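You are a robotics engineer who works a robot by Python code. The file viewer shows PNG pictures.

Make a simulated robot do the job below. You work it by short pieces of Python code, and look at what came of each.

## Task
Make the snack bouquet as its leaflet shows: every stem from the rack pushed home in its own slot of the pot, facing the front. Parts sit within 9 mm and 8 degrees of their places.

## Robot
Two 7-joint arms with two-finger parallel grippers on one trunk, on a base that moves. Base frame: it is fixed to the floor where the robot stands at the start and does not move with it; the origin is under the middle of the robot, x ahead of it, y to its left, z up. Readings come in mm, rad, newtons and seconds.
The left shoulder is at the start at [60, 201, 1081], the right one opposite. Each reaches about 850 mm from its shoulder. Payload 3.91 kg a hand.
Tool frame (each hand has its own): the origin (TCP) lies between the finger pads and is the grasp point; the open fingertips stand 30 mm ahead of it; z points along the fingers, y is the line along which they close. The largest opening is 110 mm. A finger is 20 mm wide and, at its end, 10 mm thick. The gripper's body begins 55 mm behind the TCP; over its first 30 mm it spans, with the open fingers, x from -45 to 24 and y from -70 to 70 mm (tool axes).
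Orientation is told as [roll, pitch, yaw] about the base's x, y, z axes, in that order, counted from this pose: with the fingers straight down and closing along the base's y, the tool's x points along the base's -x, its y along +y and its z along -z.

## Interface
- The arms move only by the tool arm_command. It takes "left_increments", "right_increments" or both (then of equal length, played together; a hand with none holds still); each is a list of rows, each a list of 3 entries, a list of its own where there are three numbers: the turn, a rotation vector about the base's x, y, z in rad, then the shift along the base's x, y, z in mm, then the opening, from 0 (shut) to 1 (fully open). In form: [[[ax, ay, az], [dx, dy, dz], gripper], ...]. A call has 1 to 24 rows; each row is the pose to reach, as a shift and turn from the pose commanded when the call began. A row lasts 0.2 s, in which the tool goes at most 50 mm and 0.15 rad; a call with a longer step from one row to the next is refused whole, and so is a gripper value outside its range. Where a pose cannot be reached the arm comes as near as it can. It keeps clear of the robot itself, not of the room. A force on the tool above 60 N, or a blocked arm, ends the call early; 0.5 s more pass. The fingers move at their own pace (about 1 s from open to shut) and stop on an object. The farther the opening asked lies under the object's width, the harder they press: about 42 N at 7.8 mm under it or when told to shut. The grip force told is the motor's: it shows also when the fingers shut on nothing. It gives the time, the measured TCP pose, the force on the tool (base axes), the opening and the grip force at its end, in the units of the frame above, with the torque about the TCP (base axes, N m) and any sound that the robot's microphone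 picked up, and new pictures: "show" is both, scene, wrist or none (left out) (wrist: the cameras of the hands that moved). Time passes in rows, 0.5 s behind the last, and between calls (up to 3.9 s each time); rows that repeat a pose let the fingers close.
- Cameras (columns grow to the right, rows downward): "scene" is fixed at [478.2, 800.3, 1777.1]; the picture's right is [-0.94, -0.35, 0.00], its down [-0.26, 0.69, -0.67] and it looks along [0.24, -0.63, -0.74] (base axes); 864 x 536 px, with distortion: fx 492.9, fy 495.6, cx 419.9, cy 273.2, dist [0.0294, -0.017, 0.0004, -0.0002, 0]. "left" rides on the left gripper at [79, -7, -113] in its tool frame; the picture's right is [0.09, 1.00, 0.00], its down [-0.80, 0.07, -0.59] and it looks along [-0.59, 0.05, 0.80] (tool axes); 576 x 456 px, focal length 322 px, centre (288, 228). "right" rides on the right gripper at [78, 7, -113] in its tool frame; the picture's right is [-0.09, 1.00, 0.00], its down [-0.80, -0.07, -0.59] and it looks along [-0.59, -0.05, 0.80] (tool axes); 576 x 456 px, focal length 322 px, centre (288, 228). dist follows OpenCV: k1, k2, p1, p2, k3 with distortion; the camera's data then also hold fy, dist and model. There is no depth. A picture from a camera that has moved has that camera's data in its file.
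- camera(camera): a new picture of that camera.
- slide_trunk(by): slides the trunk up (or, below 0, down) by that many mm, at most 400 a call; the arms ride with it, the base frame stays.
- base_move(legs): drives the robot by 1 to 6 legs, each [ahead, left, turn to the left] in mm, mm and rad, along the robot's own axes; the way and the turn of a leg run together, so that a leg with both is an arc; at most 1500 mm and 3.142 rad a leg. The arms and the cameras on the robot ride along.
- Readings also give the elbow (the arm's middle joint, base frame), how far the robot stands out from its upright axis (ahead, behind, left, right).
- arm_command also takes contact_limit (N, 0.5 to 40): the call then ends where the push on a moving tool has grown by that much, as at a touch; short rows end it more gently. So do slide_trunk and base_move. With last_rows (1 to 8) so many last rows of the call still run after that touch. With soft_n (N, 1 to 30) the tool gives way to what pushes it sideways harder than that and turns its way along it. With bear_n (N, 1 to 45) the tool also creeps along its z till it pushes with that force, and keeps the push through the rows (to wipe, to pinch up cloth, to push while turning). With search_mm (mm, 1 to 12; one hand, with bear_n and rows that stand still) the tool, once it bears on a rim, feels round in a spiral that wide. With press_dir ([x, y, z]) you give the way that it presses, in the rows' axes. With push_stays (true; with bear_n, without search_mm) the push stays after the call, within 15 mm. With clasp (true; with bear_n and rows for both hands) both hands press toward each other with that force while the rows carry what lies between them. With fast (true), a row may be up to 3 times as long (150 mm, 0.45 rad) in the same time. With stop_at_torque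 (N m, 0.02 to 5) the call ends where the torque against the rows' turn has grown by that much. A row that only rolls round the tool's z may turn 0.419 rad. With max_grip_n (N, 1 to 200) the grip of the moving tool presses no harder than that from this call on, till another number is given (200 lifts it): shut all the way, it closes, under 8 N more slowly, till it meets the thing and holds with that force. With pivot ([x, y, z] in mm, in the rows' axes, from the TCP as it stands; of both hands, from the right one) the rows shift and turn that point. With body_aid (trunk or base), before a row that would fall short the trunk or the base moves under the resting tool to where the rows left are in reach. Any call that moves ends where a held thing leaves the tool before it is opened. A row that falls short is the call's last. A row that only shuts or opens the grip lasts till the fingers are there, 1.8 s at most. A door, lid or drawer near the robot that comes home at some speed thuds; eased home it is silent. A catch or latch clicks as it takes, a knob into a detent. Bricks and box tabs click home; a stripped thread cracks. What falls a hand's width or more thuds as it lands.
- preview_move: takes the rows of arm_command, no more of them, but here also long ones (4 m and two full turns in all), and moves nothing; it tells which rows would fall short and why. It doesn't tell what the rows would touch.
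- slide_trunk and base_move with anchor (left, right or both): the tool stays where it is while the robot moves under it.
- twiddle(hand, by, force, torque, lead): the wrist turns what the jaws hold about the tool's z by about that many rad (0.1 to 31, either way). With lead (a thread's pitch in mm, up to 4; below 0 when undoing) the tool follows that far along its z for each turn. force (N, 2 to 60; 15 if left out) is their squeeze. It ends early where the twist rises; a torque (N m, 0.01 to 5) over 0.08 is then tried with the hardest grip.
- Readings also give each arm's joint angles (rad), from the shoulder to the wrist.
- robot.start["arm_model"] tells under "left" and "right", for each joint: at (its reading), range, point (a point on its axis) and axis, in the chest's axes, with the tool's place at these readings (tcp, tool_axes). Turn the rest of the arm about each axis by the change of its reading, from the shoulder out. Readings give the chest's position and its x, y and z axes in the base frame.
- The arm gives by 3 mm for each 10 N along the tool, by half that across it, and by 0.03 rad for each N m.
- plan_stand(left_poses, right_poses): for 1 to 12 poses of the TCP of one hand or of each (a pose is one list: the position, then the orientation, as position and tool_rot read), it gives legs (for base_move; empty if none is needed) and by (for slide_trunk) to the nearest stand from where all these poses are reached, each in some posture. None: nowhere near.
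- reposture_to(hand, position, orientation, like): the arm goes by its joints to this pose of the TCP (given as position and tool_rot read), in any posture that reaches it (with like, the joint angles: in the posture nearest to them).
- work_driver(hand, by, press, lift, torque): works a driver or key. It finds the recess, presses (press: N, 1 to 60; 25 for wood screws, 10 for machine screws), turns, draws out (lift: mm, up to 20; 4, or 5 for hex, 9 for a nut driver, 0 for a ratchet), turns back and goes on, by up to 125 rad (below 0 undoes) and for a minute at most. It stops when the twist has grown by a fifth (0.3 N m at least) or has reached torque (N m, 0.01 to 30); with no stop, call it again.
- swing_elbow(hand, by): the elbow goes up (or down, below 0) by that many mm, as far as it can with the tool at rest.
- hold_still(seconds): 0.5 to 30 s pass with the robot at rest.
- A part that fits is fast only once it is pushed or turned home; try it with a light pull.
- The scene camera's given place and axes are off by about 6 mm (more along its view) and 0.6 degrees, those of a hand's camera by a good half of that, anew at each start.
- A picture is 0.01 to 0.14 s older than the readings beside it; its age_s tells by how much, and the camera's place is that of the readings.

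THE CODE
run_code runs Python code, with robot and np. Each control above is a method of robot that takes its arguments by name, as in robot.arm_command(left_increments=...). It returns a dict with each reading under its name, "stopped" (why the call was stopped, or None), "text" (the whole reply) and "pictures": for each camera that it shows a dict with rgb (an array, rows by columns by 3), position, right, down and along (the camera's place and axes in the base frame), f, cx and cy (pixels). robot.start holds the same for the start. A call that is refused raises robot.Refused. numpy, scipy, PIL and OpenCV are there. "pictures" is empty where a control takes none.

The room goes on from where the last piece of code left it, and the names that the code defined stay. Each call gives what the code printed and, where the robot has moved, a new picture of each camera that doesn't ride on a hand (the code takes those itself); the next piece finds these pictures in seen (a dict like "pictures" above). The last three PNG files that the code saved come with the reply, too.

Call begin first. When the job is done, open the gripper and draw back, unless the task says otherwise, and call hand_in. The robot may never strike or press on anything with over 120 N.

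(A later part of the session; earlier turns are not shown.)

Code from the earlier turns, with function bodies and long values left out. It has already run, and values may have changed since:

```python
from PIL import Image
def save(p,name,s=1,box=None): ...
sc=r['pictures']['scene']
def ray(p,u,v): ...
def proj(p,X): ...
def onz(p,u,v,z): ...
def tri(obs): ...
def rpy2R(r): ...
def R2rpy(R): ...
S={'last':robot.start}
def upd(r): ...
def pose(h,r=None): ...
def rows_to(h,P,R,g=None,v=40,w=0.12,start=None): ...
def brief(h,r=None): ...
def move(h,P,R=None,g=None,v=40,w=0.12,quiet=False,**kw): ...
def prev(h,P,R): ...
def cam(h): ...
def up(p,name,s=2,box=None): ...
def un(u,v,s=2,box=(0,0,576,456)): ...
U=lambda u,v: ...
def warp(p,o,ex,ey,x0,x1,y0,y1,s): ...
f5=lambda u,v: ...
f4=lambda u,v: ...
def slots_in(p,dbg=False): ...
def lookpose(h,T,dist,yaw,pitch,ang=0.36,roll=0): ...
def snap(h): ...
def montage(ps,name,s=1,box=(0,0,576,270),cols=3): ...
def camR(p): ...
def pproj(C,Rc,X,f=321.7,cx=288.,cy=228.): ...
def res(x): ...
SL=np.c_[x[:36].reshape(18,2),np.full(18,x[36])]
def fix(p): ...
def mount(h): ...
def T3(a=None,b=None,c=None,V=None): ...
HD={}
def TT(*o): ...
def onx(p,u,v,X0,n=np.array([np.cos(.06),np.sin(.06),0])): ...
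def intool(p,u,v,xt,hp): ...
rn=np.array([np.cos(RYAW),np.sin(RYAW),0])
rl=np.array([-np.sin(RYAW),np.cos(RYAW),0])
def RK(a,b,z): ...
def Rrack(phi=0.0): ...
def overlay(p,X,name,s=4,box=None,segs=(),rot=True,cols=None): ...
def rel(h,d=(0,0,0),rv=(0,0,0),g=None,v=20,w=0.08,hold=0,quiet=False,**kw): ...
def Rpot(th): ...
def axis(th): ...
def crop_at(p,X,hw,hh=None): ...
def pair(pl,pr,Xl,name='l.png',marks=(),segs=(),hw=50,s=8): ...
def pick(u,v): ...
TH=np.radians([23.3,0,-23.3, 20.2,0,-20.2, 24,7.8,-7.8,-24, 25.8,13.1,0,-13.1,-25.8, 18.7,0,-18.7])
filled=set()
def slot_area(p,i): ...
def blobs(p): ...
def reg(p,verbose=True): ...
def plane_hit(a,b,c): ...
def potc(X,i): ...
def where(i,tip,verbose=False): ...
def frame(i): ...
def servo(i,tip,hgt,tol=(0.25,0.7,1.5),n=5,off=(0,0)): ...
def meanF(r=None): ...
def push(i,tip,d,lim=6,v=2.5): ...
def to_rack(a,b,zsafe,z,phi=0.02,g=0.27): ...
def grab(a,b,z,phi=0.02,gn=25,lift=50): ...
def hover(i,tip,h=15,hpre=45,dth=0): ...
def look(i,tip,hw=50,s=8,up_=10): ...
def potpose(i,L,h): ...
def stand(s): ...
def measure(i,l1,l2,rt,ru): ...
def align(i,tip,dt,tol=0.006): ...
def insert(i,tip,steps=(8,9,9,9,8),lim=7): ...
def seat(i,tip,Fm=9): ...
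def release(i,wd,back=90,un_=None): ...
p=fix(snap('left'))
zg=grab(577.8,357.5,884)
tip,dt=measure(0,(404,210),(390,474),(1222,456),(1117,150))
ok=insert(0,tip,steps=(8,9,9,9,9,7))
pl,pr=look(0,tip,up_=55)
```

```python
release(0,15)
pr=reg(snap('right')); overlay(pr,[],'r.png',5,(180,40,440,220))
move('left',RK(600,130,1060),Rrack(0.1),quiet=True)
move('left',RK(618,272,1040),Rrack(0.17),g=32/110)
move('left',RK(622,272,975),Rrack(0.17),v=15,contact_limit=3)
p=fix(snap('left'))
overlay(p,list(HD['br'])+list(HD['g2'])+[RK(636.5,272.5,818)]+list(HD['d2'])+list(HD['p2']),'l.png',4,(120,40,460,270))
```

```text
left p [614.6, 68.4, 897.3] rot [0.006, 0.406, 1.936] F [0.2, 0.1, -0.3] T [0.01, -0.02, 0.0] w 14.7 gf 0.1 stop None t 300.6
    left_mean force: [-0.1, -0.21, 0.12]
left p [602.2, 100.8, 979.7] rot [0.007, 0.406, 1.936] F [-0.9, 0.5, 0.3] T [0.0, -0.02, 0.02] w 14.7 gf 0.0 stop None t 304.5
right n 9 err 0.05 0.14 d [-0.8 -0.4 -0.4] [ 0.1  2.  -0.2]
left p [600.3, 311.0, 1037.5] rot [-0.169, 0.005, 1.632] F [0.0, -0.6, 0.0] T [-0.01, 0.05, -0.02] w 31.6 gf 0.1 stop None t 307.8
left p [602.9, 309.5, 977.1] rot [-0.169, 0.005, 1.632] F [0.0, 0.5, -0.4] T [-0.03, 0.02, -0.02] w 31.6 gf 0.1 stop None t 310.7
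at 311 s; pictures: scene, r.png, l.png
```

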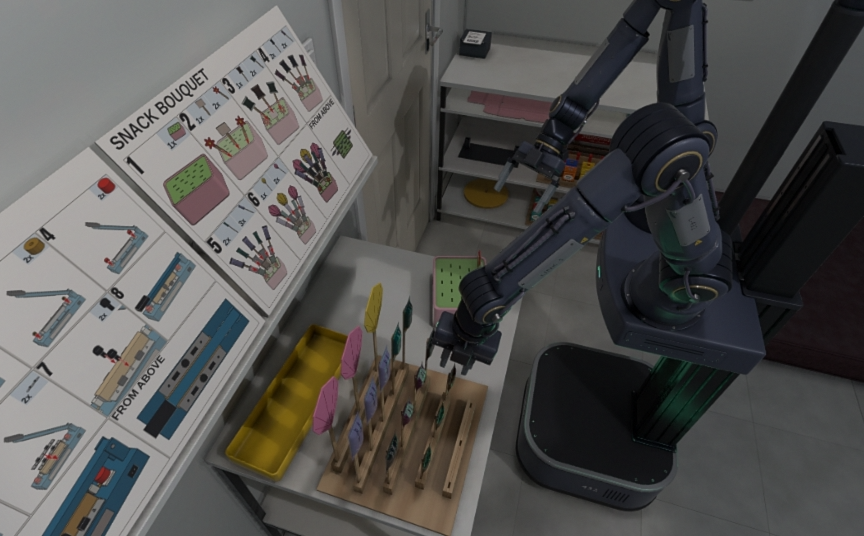

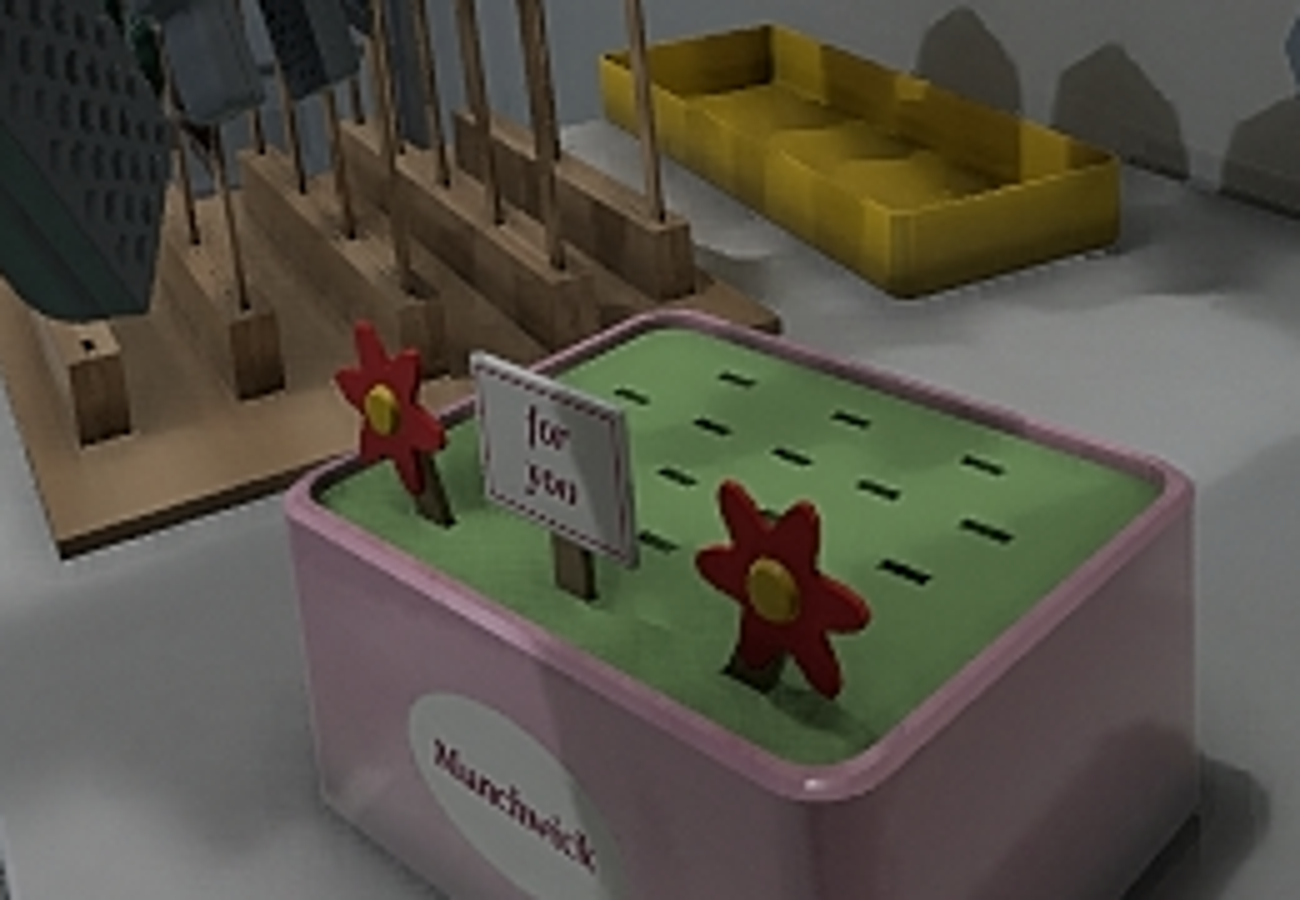

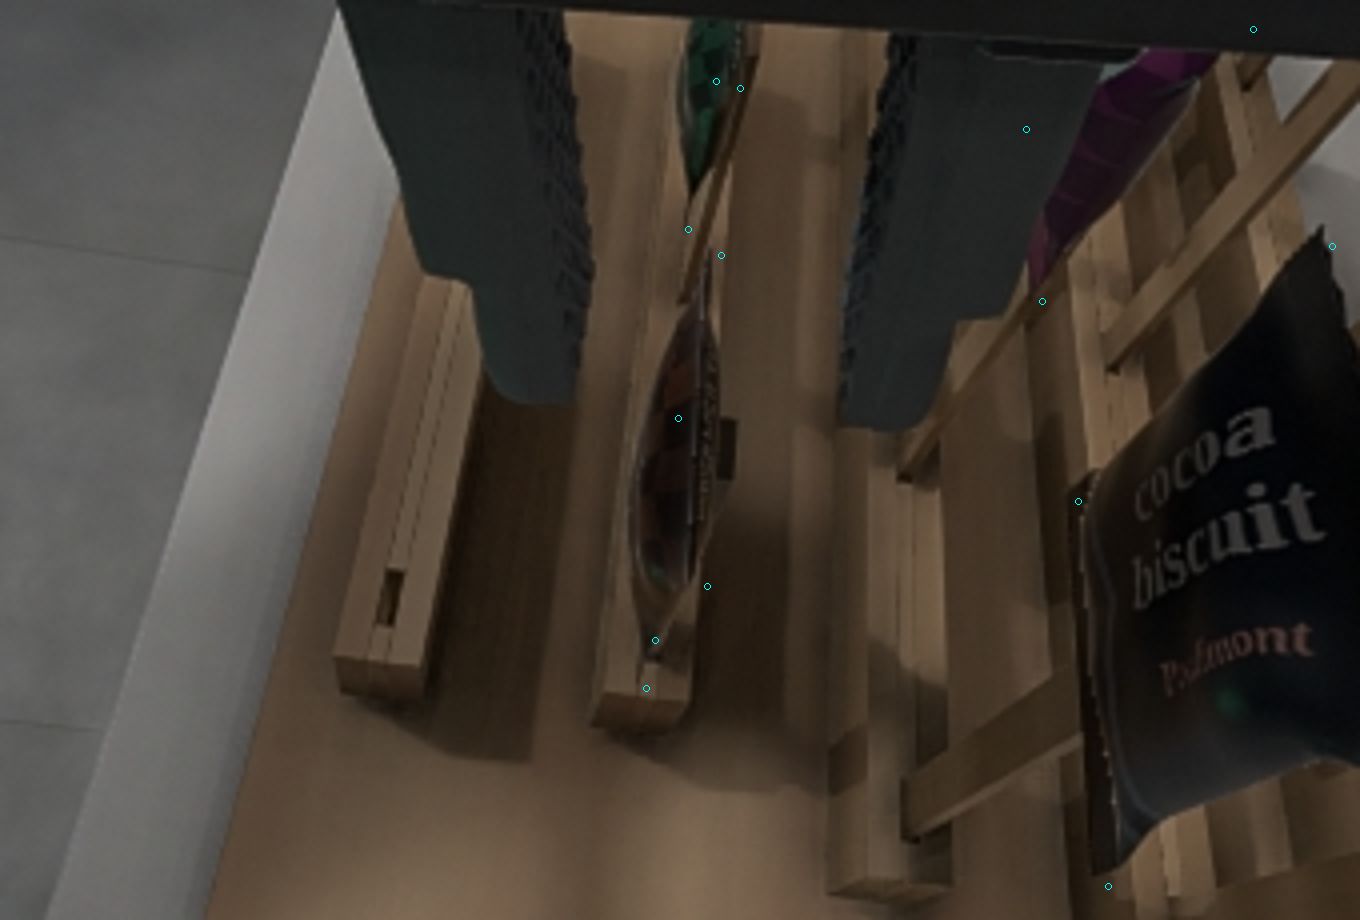

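```python
r=move('left',RK(625.5,272,920),Rrack(0.17),v=10,contact_limit=3)
if not r['stopped']:
    rel('left',g=0,hold=6,max_grip_n=10)
p=fix(snap('left')); overlay(p,list(HD['br']),'l.png',4,(120,40,460,270))
```

```text
left p [605.2, 310.8, 921.3] rot [-0.173, -0.007, 1.635] F [-0.4, -0.4, 0.6] T [-0.01, 0.01, 0.02] w 31.6 gf 0.1 stop None t 314.2
left p [605.9, 310.4, 921.1] rot [-0.169, -0.004, 1.632] F [2.6, -0.2, 0.8] T [0.01, 0.02, 0.04] w 14.8 gf 10.1 stop None t 317.3
    left_mean force: [1.68, 0.0, 1.3]
at 318 s; pictures: scene, l.png
```

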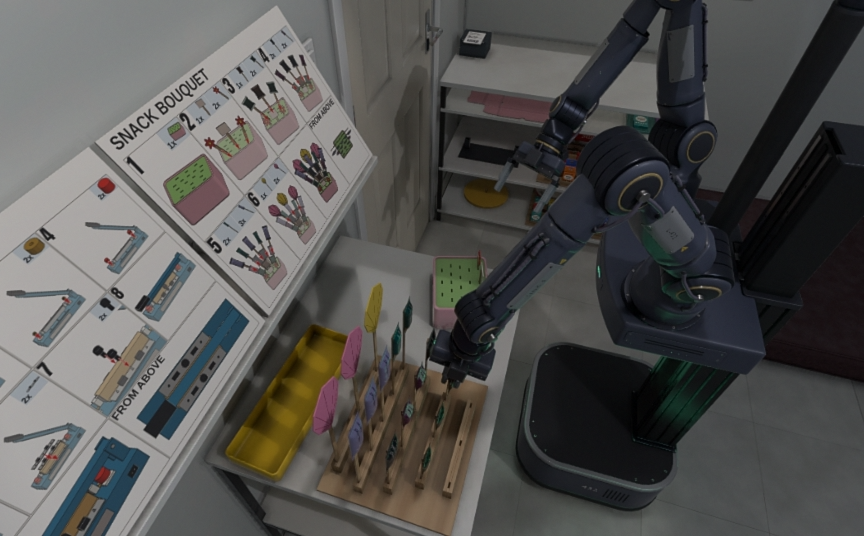

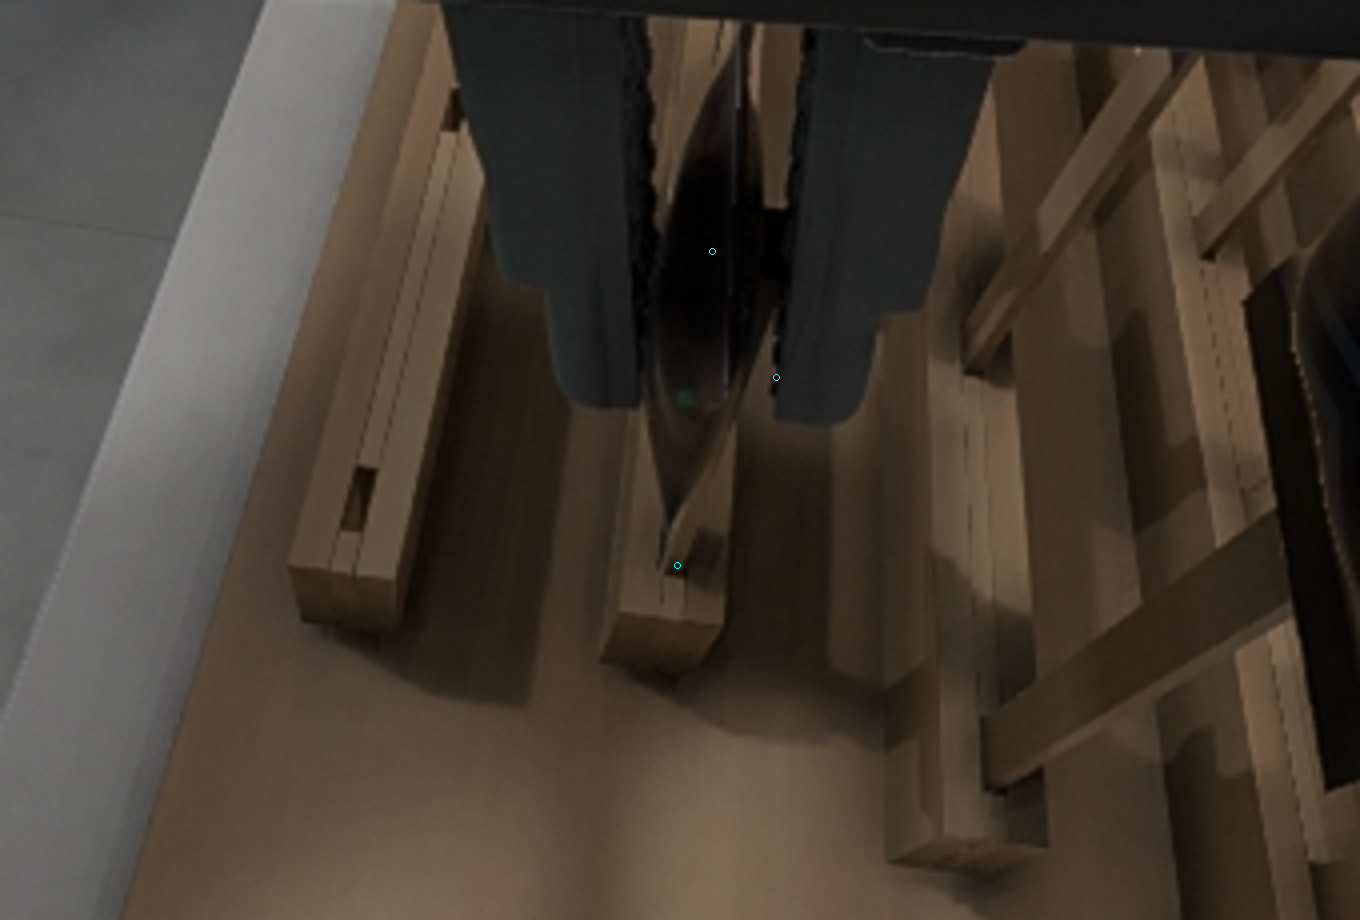

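```python
def unrack(phi0,phi1,lift1=20,zp=13,fwd=0,gn=25,lift2=28):
    d=-Rrack(0.03)[:,2]
    rel('left',d*lift1,v=5,hold=2)
    piv=Rrack(phi0)[:,2]*zp
    rel('left',d*2-rn*fwd,rv=rl*(phi0-phi1),w=0.03,pivot=piv.tolist(),hold=2)
    rel('left',g=0,hold=3,max_grip_n=gn)
    rel('left',-Rrack(phi1)[:,2]*lift2,v=7,hold=2)
zg=pose('left')[0][2]
unrack(0.17,0.04)
p=fix(snap('left')); overlay(p,[],'l.png',4,(120,40,460,270))
```

```text
left p [606.2, 310.0, 939.4] rot [-0.165, -0.002, 1.632] F [-2.0, -0.8, -0.5] T [-0.05, 0.18, -0.02] w 14.8 gf 10.6 stop None t 319.1
    left_mean force: [-1.74, -0.42, -0.4]
left p [608.5, 310.4, 942.6] rot [-0.04, -0.007, 1.63] F [-0.4, 0.2, 0.2] T [-0.02, 0.03, -0.01] w 13.5 gf 10.8 stop None t 320.9
    left_mean force: [-0.1, 0.08, -0.16]
left p [608.2, 310.6, 942.7] rot [-0.037, -0.004, 1.631] F [-0.9, -0.1, 1.0] T [-0.06, 0.14, 0.05] w 13.2 gf 23.8 stop None t 321.8
    left_mean force: [-0.65, 0.19, -0.18]
left p [604.7, 310.7, 971.8] rot [-0.039, -0.007, 1.63] F [0.0, 0.0, -0.9] T [0.01, 0.01, 0.0] w 13.1 gf 23.1 stop None t 323.1
    left_mean force: [-0.2, -0.79, -0.43]
at 324 s; pictures: scene, l.png
```

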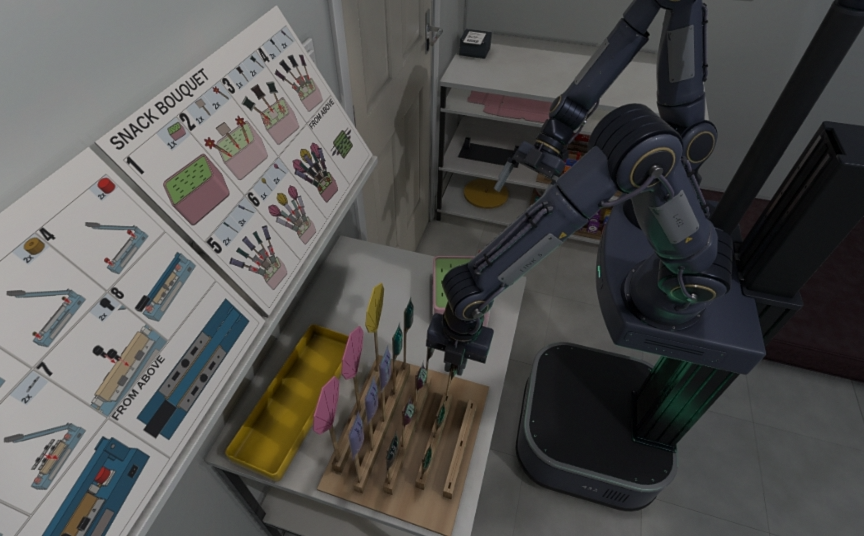

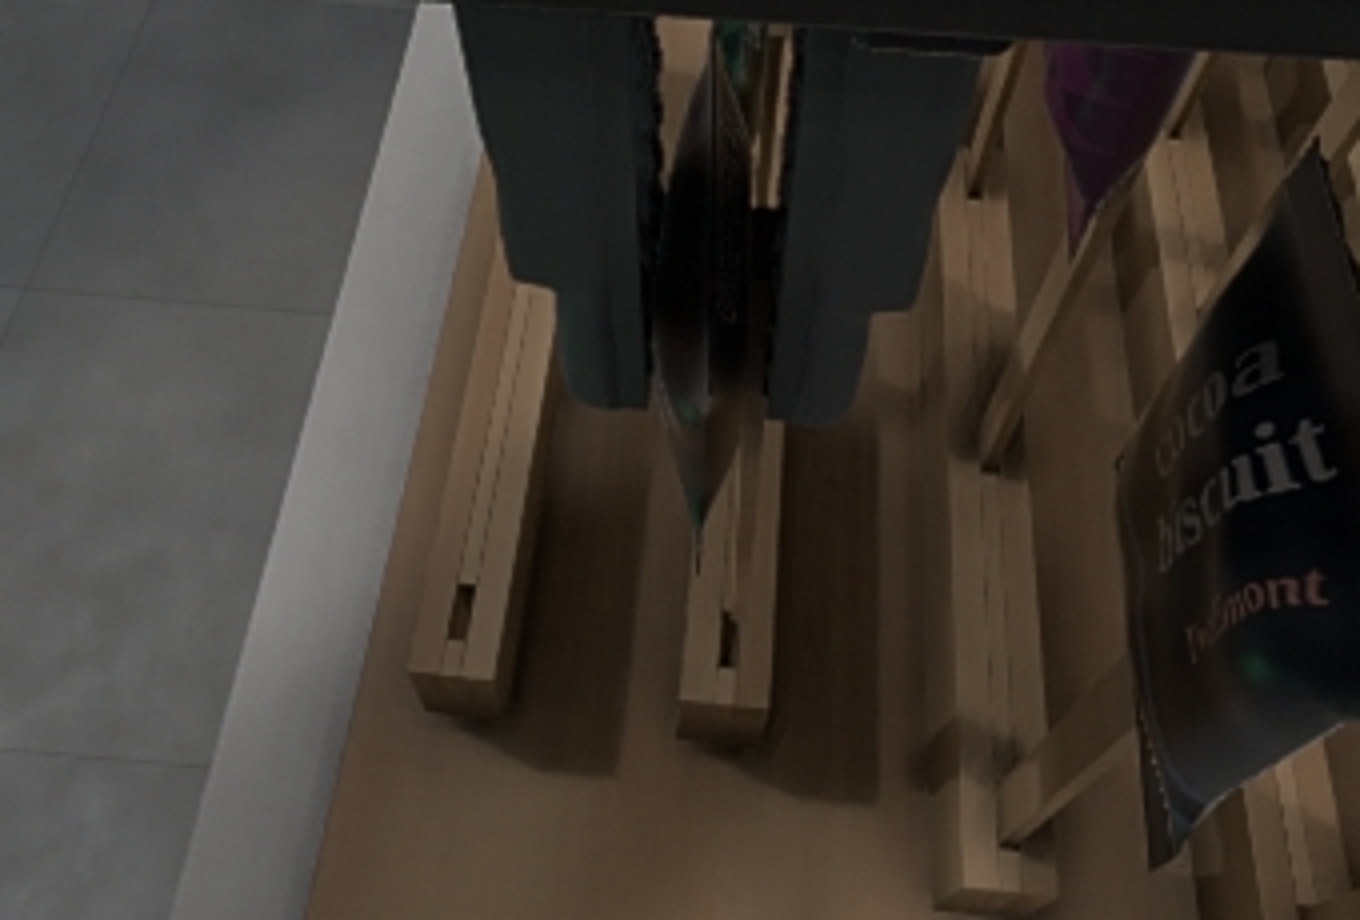

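```python
tip=np.array([0,-5.3,zg-786.])
move('left',RK(610,272,1080),Rrack(0),quiet=True)
move('left',RK(620,150,1085),Rrack(0),quiet=True)
hover(4,tip,h=35,hpre=85)
pl,pr=look(4,tip,hw=57,s=7,up_=15)
```

```text
left p [655.7, 11.8, 1026.7] rot [0.0, -0.003, 1.932] F [0.1, -0.1, 0.4] T [0.02, 0.02, 0.0] w 13.3 gf 23.9 stop None t 329.8
[-0.717, 0.693, -0.6, 1.733, 0.031, 0.887, 2.039]
left n 12 err 0.07 0.44 d [ 0.3 -0.8 -0.7] [-1.8 -0.6  0.6]
right n 9 err 0.06 0.22 d [-1.1 -0.7 -0.1] [ 0.3  2.7 -1. ]
pred [-0.9  0.2 34.6]
at 331 s; pictures: scene, l.png
```

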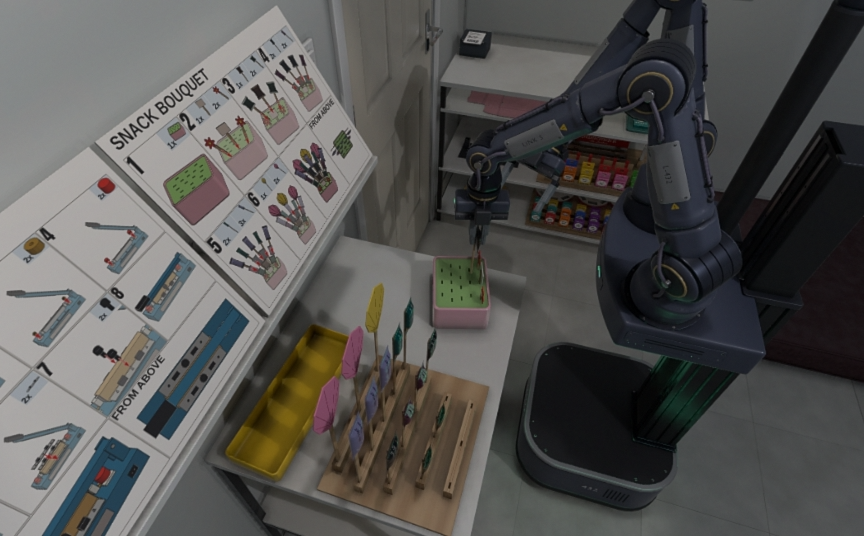

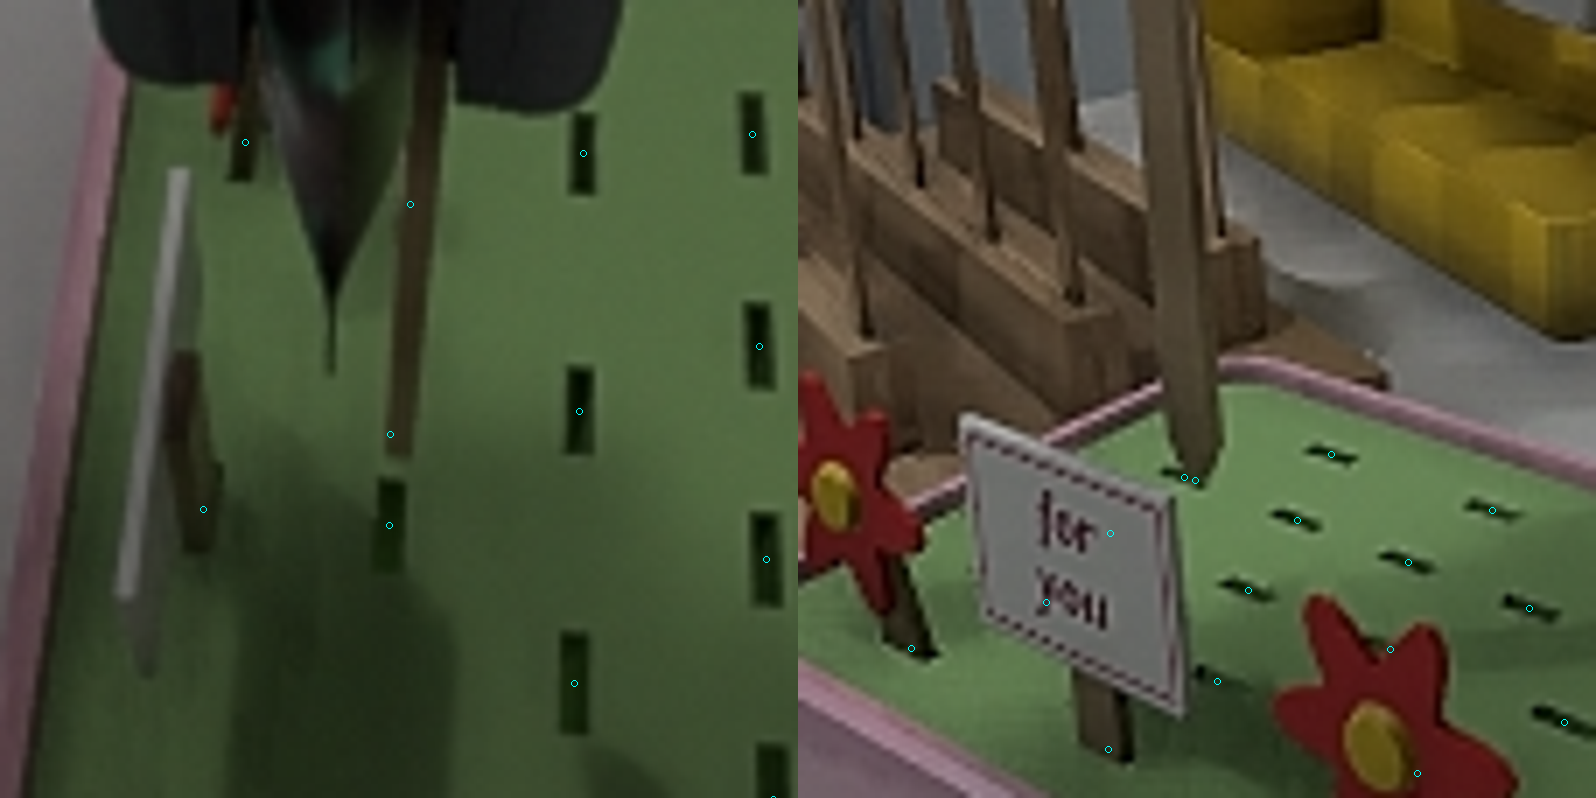

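```python
tip,dt=measure(4,(427,100),(399,455),(1201,482),(1166,30))
align(4,tip,dt,tol=0.01); servo(4,tip,10,tol=(1,2,3),n=1); servo(4,tip,3)
ok=insert(4,tip,steps=(8,9,9,9,8))
if ok: seat(4,tip)
pl,pr=look(4,tip,up_=70,hw=66,s=6)
```

```text
tip rel slot [ 0.23  0.09 33.9 ] tip tool [  0.11  -6.38 135.77] dir in slot frame (deg back,left) [-0.39 -1.16] dir tool [ 0.018  0.005 -1.   ] tip px check [-0.2  2.5]
  turn [-1.17  0.44 -0.06]
  turn [ 0.25 -0.2  -0.13]
  err [ 0.22  0.09 23.24]
  err [-1.23  1.24  0.74]
  err [-1.2   1.22  7.78]
  err [-0.26 -0.8  -0.04]
  err [ 0.7  -0.16 -0.01]
  err [ 0.55  0.31 -0.42]
  err [-0.45 -0.04 -0.51]
  err [0.43 0.44 1.12]
  pos [ 0.4  0.3 -4.9] F(back,left,up) [-0.1 -0.2 -0.6] T [ 0.02 -0.01  0.03] w 13.2 None []
  pos [  0.5  -0.3 -12.7] F(back,left,up) [ 0.2 -0.6  0.1] T [-0.1  -0.05 -0.03] w 13.2 None []
  pos [  0.3  -0.3 -22.4] F(back,left,up) [-0.2 -1.   0.1] T [-0.12 -0.07 -0.02] w 13.2 None []
  pos [  0.3  -0.4 -31. ] F(back,left,up) [ 0.1 -1.3  0.6] T [-0.12 -0.04 -0.01] w 13.2 None []
  pos [  0.3  -0.5 -39.9] F(back,left,up) [ 0.6 -1.2  0. ] T [-0.13 -0.13  0.01] w 13.2 None []
  pos [  0.4  -0.4 -42.1] F(back,left,up) [ 0.8 -1.5  0.8] T [-0.15 -0.07 -0.01] w 13.2 None []
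  pos [  0.2  -0.7 -44. ] F(back,left,up) [ 0.9 -1.4  1.3] T [-0.12 -0.07  0.  ] w 13.2 None []
  pos [  0.3  -0.6 -44.2] F(back,left,up) [-0.4 -0.9  9.7] T [-0.09  0.    0.  ] w 13.2 None []
left n 10 err 0.21 1.24 d [-0.1  0.1 -0. ] [ 0.7  0.6 -0.5]
right n 8 err 0.11 0.34 d [-1.1  0.2 -0.1] [ 0.3  0.3 -0.2]
pred [  0.4  -0.5 -44.5]
at 353 s; pictures: scene, l.png
```

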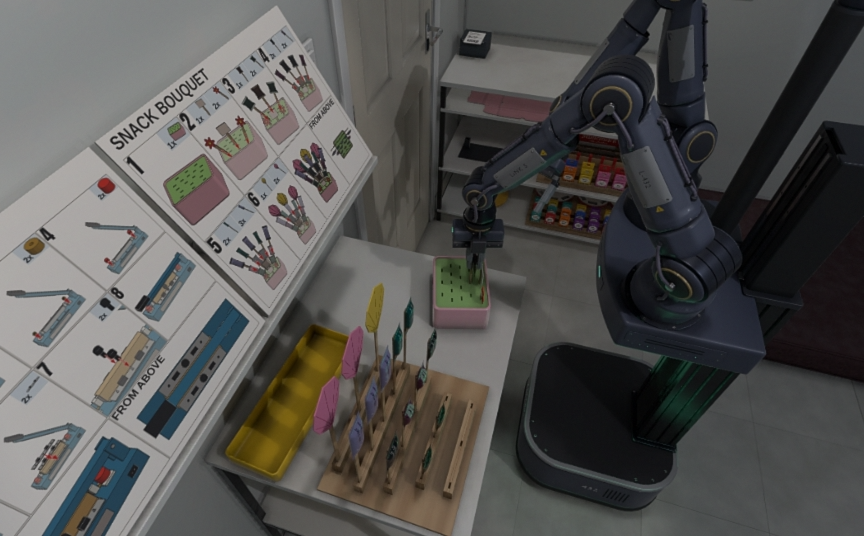

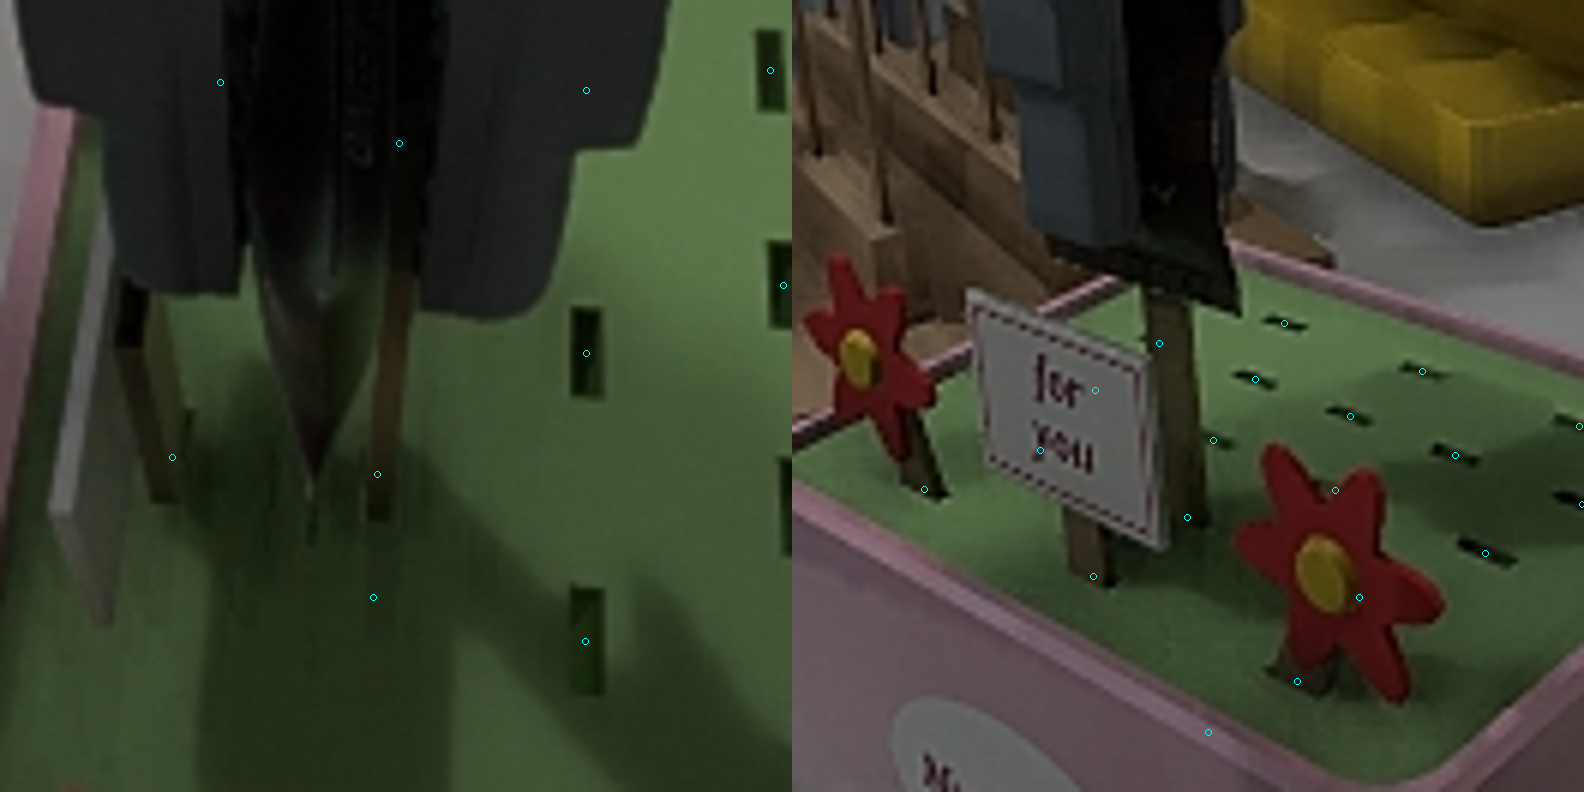

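```python
def servo(i,tip,hgt,tol=(0.35,0.9,1.5),n=6,off=(0,0)):
    for k in range(n+1):
        e=where(i,tip)-[off[0],off[1],hgt]; print('  err',e.round(2))
        if (np.abs(e)<tol).all() or k==n: return e
        c=np.where(np.abs(e)<np.array(tol)*0.7,0,e); c=np.where(np.abs(c)<2.5,c*0.65,c)
        rel('left',-frame(i)@c,v=10,quiet=True)
release(4,22)
move('left',RK(620,130,1085),Rrack(0.1),quiet=True)
move('left',RK(615,358,1060),Rrack(0.17),g=32/110)
move('left',RK(621,358,975),Rrack(0.17),v=15,contact_limit=3)
p=fix(snap('left'))
overlay(p,list(HD['g2'])+[RK(636.5,358,818)]+list(HD['p1'])+list(HD['p2']),'l.png',4,(120,40,460,270))
```

```text
left p [657.0, 14.2, 949.9] rot [0.012, 0.017, 1.934] F [-0.6, -0.4, 0.2] T [-0.01, -0.02, -0.01] w 21.9 gf 0.1 stop None t 354.9
    left_mean force: [0.02, 0.09, 0.14]
left p [654.9, 16.1, 1039.4] rot [0.012, 0.017, 1.935] F [-0.5, 0.3, 0.9] T [0.0, -0.02, 0.0] w 21.9 gf 0.1 stop None t 357.7
left p [590.4, 399.7, 1060.6] rot [-0.17, 0.001, 1.629] F [0.4, -0.5, 0.5] T [0.01, 0.02, 0.0] w 32.2 gf 0.0 stop None t 361.3
left p [597.3, 394.3, 972.5] rot [-0.168, 0.002, 1.64] F [-0.3, 0.6, -0.3] T [0.01, 0.0, 0.0] w 32.2 gf 0.1 stop None t 365.2
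at 366 s; pictures: scene, l.png
```

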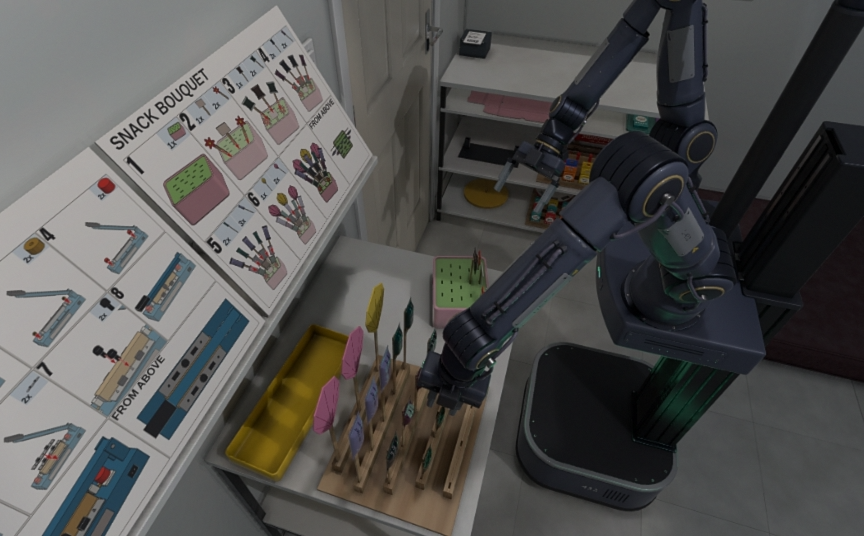

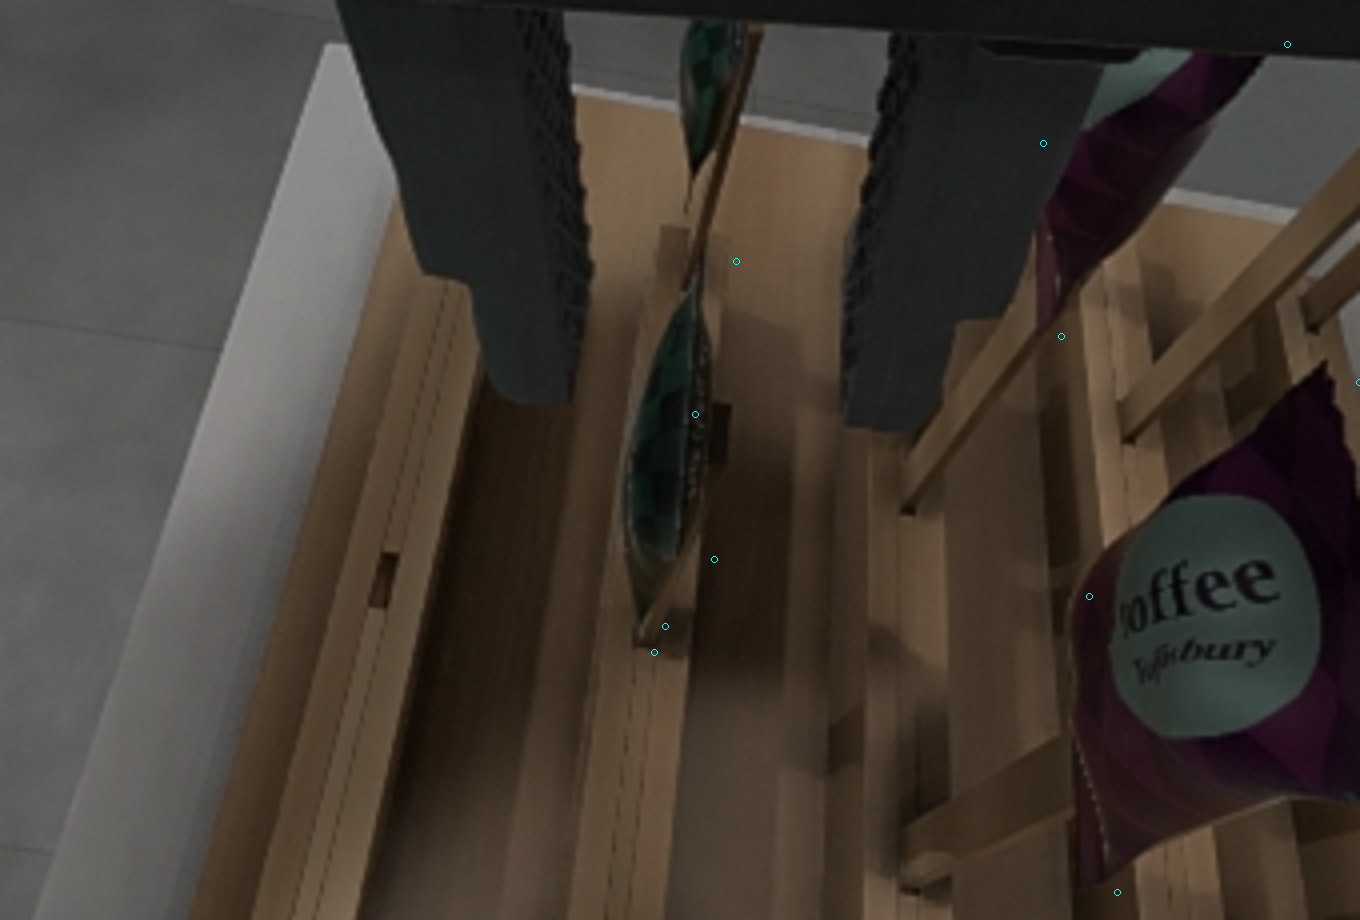

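```python
sn=robot.camera(camera='scene')['pictures']['scene']
def flick(a,b,box,s=5):
    A=Image.fromarray(a['rgb']).convert('L').crop(box); B_=Image.fromarray(b['rgb']).convert('L').crop(box)
    M=Image.merge('RGB',(A,B_,B_)); M=M.resize((M.width*s,M.height*s),Image.BICUBIC); return Image.eval(M,lambda v:min(255,int(v*1.6)))
flick(sc,sn,(300,240,530,536),4).save('a.png')
```

```text
at 366 s; pictures: a.png
```

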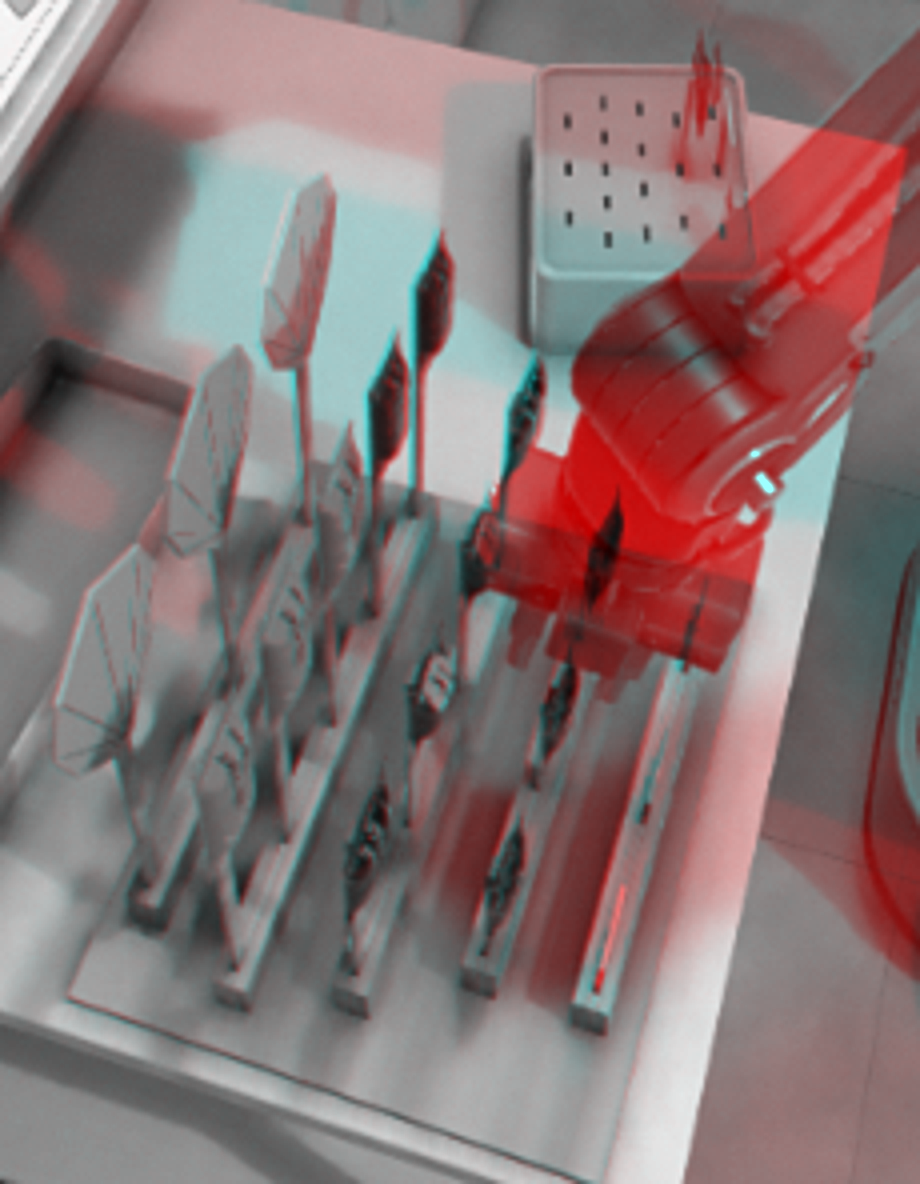

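```python
HB=(120,40,460,270)
def rk(X): return np.array([X@rn,X@rl,X[2]])
def hp(p,u,v,z): return rk(onz(p,*un(u,v,4,HB),z))
print(hp(p,683,553,926.5),hp(p,703,252,926.5),'stick top',hp(p,722,433,907),'p2',hp(p,1327,362,992),'hole',hp(p,383,580,818))
def take(a,b,z,phi,phi1=0.04,lift1=20,fwd=0,zp=15):
    # a: middle of the head (with stick) at the pinch, z: TCP height
    r=move('left',RK(a-zp*np.sin(phi),b,z),Rrack(phi),v=10,contact_limit=3)
    if r['stopped']: raise Exception('touch on the way down')
    rel('left',g=0,hold=6,max_grip_n=10)
    zg=pose('left')[0][2]
    F=meanF()@rn
    if abs(F)>1: rel('left',rn*np.clip(F*0.5,-1.5,1.5),hold=2)
    unrack(phi,phi1,lift1=lift1,fwd=fwd,zp=zp)
    w=S['last']['left_width']
    return np.array([0,-(w/2-0.7),zg-786.])
a_=(hp(p,683,553,926.5)+hp(p,703,252,926.5))/2
tip=take(a_[0]+2.4,a_[1],923,0.15,zp=20)
move('left',RK(605,358,1080),Rrack(0),quiet=True)
move('left',RK(620,150,1110),Rrack(0),quiet=True)
move('left',SL[5]+[0,0,270],Rpot(0),quiet=True)
hover(5,tip,h=40,hpre=110)
pl,pr=look(5,tip,hw=57,s=7,up_=15)
```

```text
[624.534 334.952 926.5  ] [623.136 381.153 926.5  ] stick top [631.327 361.568 907.   ] p2 [674.707 338.596 992.   ] hole [577.399 358.992 818.   ]
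left p [600.8, 395.9, 923.0] rot [-0.154, -0.004, 1.632] F [0.0, -0.1, -0.6] T [0.0, 0.02, -0.04] w 32.2 gf 0.0 stop None t 368.3
left p [600.9, 395.6, 922.9] rot [-0.147, 0.001, 1.631] F [0.2, 0.3, -0.3] T [-0.06, 0.08, 0.02] w 14.8 gf 10.0 stop None t 371.4
    left_mean force: [0.1, -0.24, 0.12]
left p [600.3, 395.9, 943.3] rot [-0.143, 0.003, 1.63] F [-0.8, -0.1, -0.1] T [-0.05, 0.09, -0.02] w 14.7 gf 10.2 stop None t 372.9
    left_mean force: [-1.07, -0.1, -0.18]
left p [602.2, 396.1, 943.3] rot [-0.038, -0.001, 1.63] F [0.3, -0.7, 0.5] T [0.0, 0.0, 0.02] w 13.7 gf 5.6 stop None t 374.2
    left_mean force: [0.15, -0.04, 0.03]
left p [603.3, 394.9, 944.1] rot [-0.037, -0.003, 1.633] F [-0.4, -0.3, -0.1] T [0.0, -0.01, 0.0] w 13.0 gf 23.3 stop None t 375.1
    left_mean force: [0.06, -0.03, 0.14]
left p [600.9, 395.5, 973.7] rot [-0.037, -0.003, 1.633] F [-0.4, 0.3, -0.1] T [0.0, 0.02, 0.01] w 13.0 gf 24.3 stop None t 376.4
    left_mean force: [-0.19, 0.01, -0.12]
left p [692.5, -83.5, 1025.1] rot [0.001, -0.352, 1.927] F [-0.5, 0.2, -0.3] T [-0.01, 0.0, 0.03] w 13.0 gf 23.1 stop None t 385.9
[-0.885, 1.073, -0.627, 1.288, -0.026, 1.293, 2.302]
left n 12 err 0.04 0.1 d [-0.  -1.2  0.7] [ 0.5  0.2 -0.5]
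right n 7 err 0.05 0.19 d [-0.9  0.6 -0.2] [ 0.5  1.4 -0.6]
pred [ 0.3  1.1 41.4]
at 387 s; pictures: scene, l.png
```

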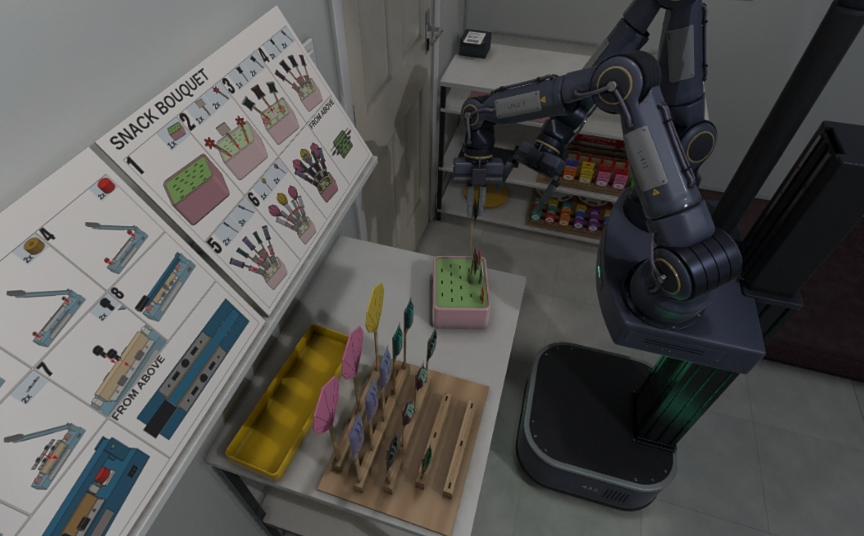

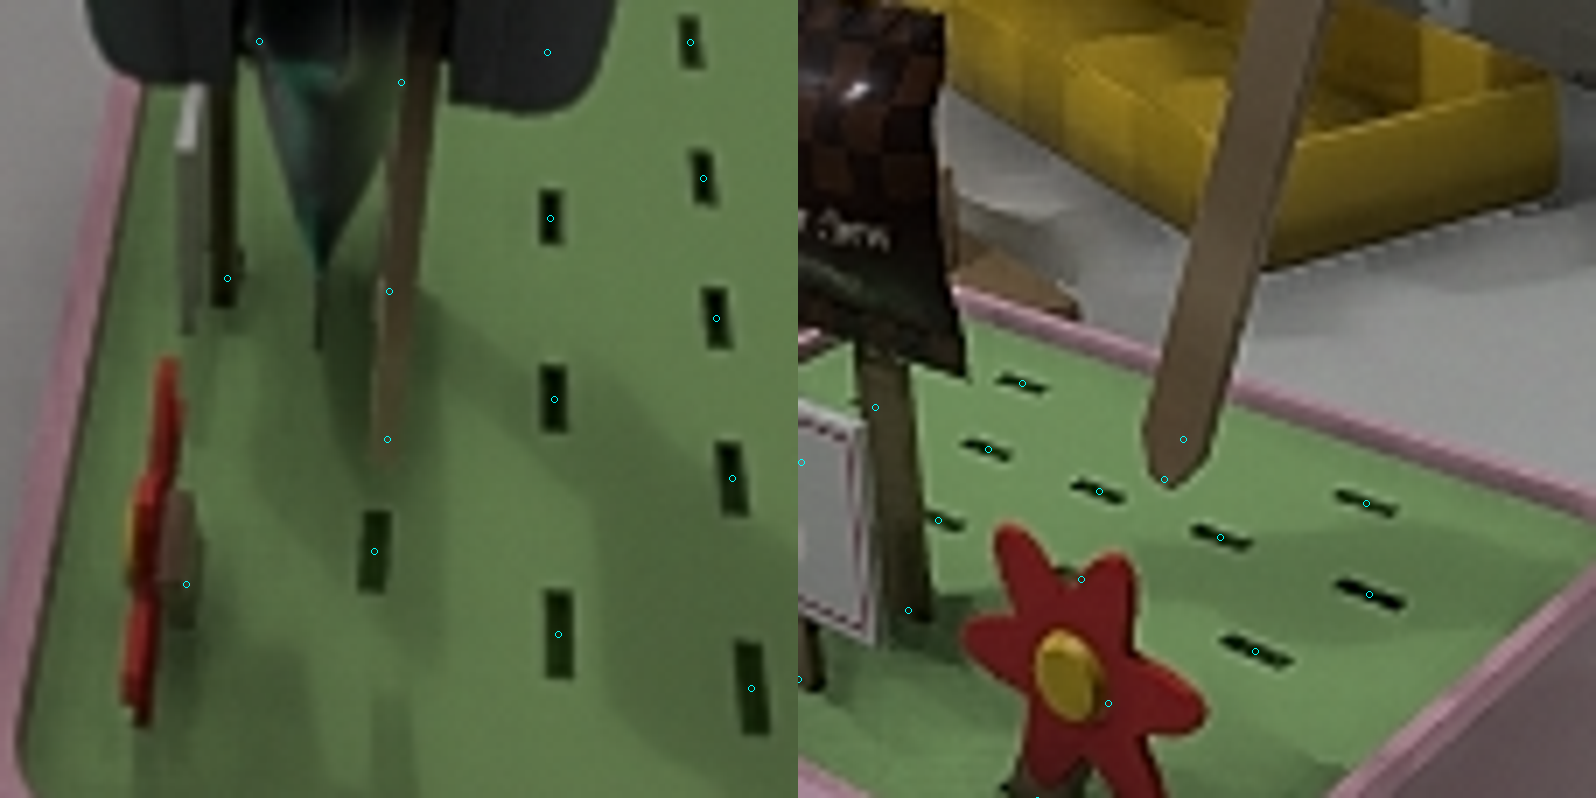

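```python
def place(i,tip,dt,depth):
    align(i,tip,dt,tol=0.01); servo(i,tip,9,tol=(1,2,3),n=1); e=servo(i,tip,3)
    tot=depth+3-4; n=int(np.ceil((tot-8)/10)); steps=[8]+[(tot-8)/n]*n
    ok=insert(i,tip,steps=steps)
    if ok: return seat(i,tip)
    print('NOT IN')
def edepth(i): return 44.2+22*abs(np.tan(TH[i]))
tip,dt=measure(5,(417,100),(385,465),(1168,487),(1282,30))
place(5,tip,dt,edepth(5))
pl,pr=look(5,tip,up_=80,hw=66,s=6)
```

```text
tip rel slot [ 0.24  0.26 40.74] tip tool [  0.86  -5.7  137.6 ] dir in slot frame (deg back,left) [-0.15  1.3 ] dir tool [-0.021 -0.    -1.   ] tip px check [-0.2  2.3]
  turn [1.3  0.15 0.21]
  turn [ 0.27 -0.06 -0.24]
  err [ 0.49 -0.08 31.19]
  err [ 0.07  0.76 -0.3 ]
  err [0.07 0.81 5.67]
  err [0.33 0.42 0.72]
  pos [ 0.8 -0.4 -5.3] F(back,left,up) [ 0.4 -0.3 -0. ] T [-0.01 -0.03  0.  ] w 13.0 None []
  pos [  0.4  -0.  -13.8] F(back,left,up) [-1.4 -0.7  0.2] T [-0.06  0.15 -0.03] w 13.0 None []
  pos [  0.3  -0.1 -21.9] F(back,left,up) [-1.3 -0.   0.6] T [-0.    0.16 -0.04] w 13.0 None []
  pos [  0.2   0.1 -31.4] F(back,left,up) [-0.2 -0.9 -0.5] T [-0.11  0.02 -0.02] w 13.0 None []
  pos [ -0.3   0.1 -39.8] F(back,left,up) [ 0.4 -0.2 -0.1] T [-0.07 -0.07 -0.02] w 13.0 None []
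  pos [ -0.3   0.  -48. ] F(back,left,up) [ 0.8  0.2 -0.2] T [ 0.02 -0.08 -0.  ] w 13.0 None []
  pos [ -0.3  -0.1 -51.5] F(back,left,up) [ 0.4  0.3 -0.7] T [ 0.04 -0.1  -0.04] w 13.0 None []
  pos [ -0.4  -0.2 -52.5] F(back,left,up) [-0.1  0.8  4.9] T [ 0.07  0.06 -0.  ] w 13.0 None []
  pos [ -0.3  -0.7 -52.6] F(back,left,up) [-0.3  1.1 11.8] T [0.11 0.04 0.02] w 13.0 None []
left n 10 err 0.06 0.15 d [-0.4 -0.9  0.1] [-0.4  0.7 -0.7]
right n 4 err 0.06 0.14 d [-0.6 -0.4 -0.2] [-0.3  1.9  1.3]
pred [ -0.3  -0.7 -52.6]
at 407 s; pictures: scene, l.png
```

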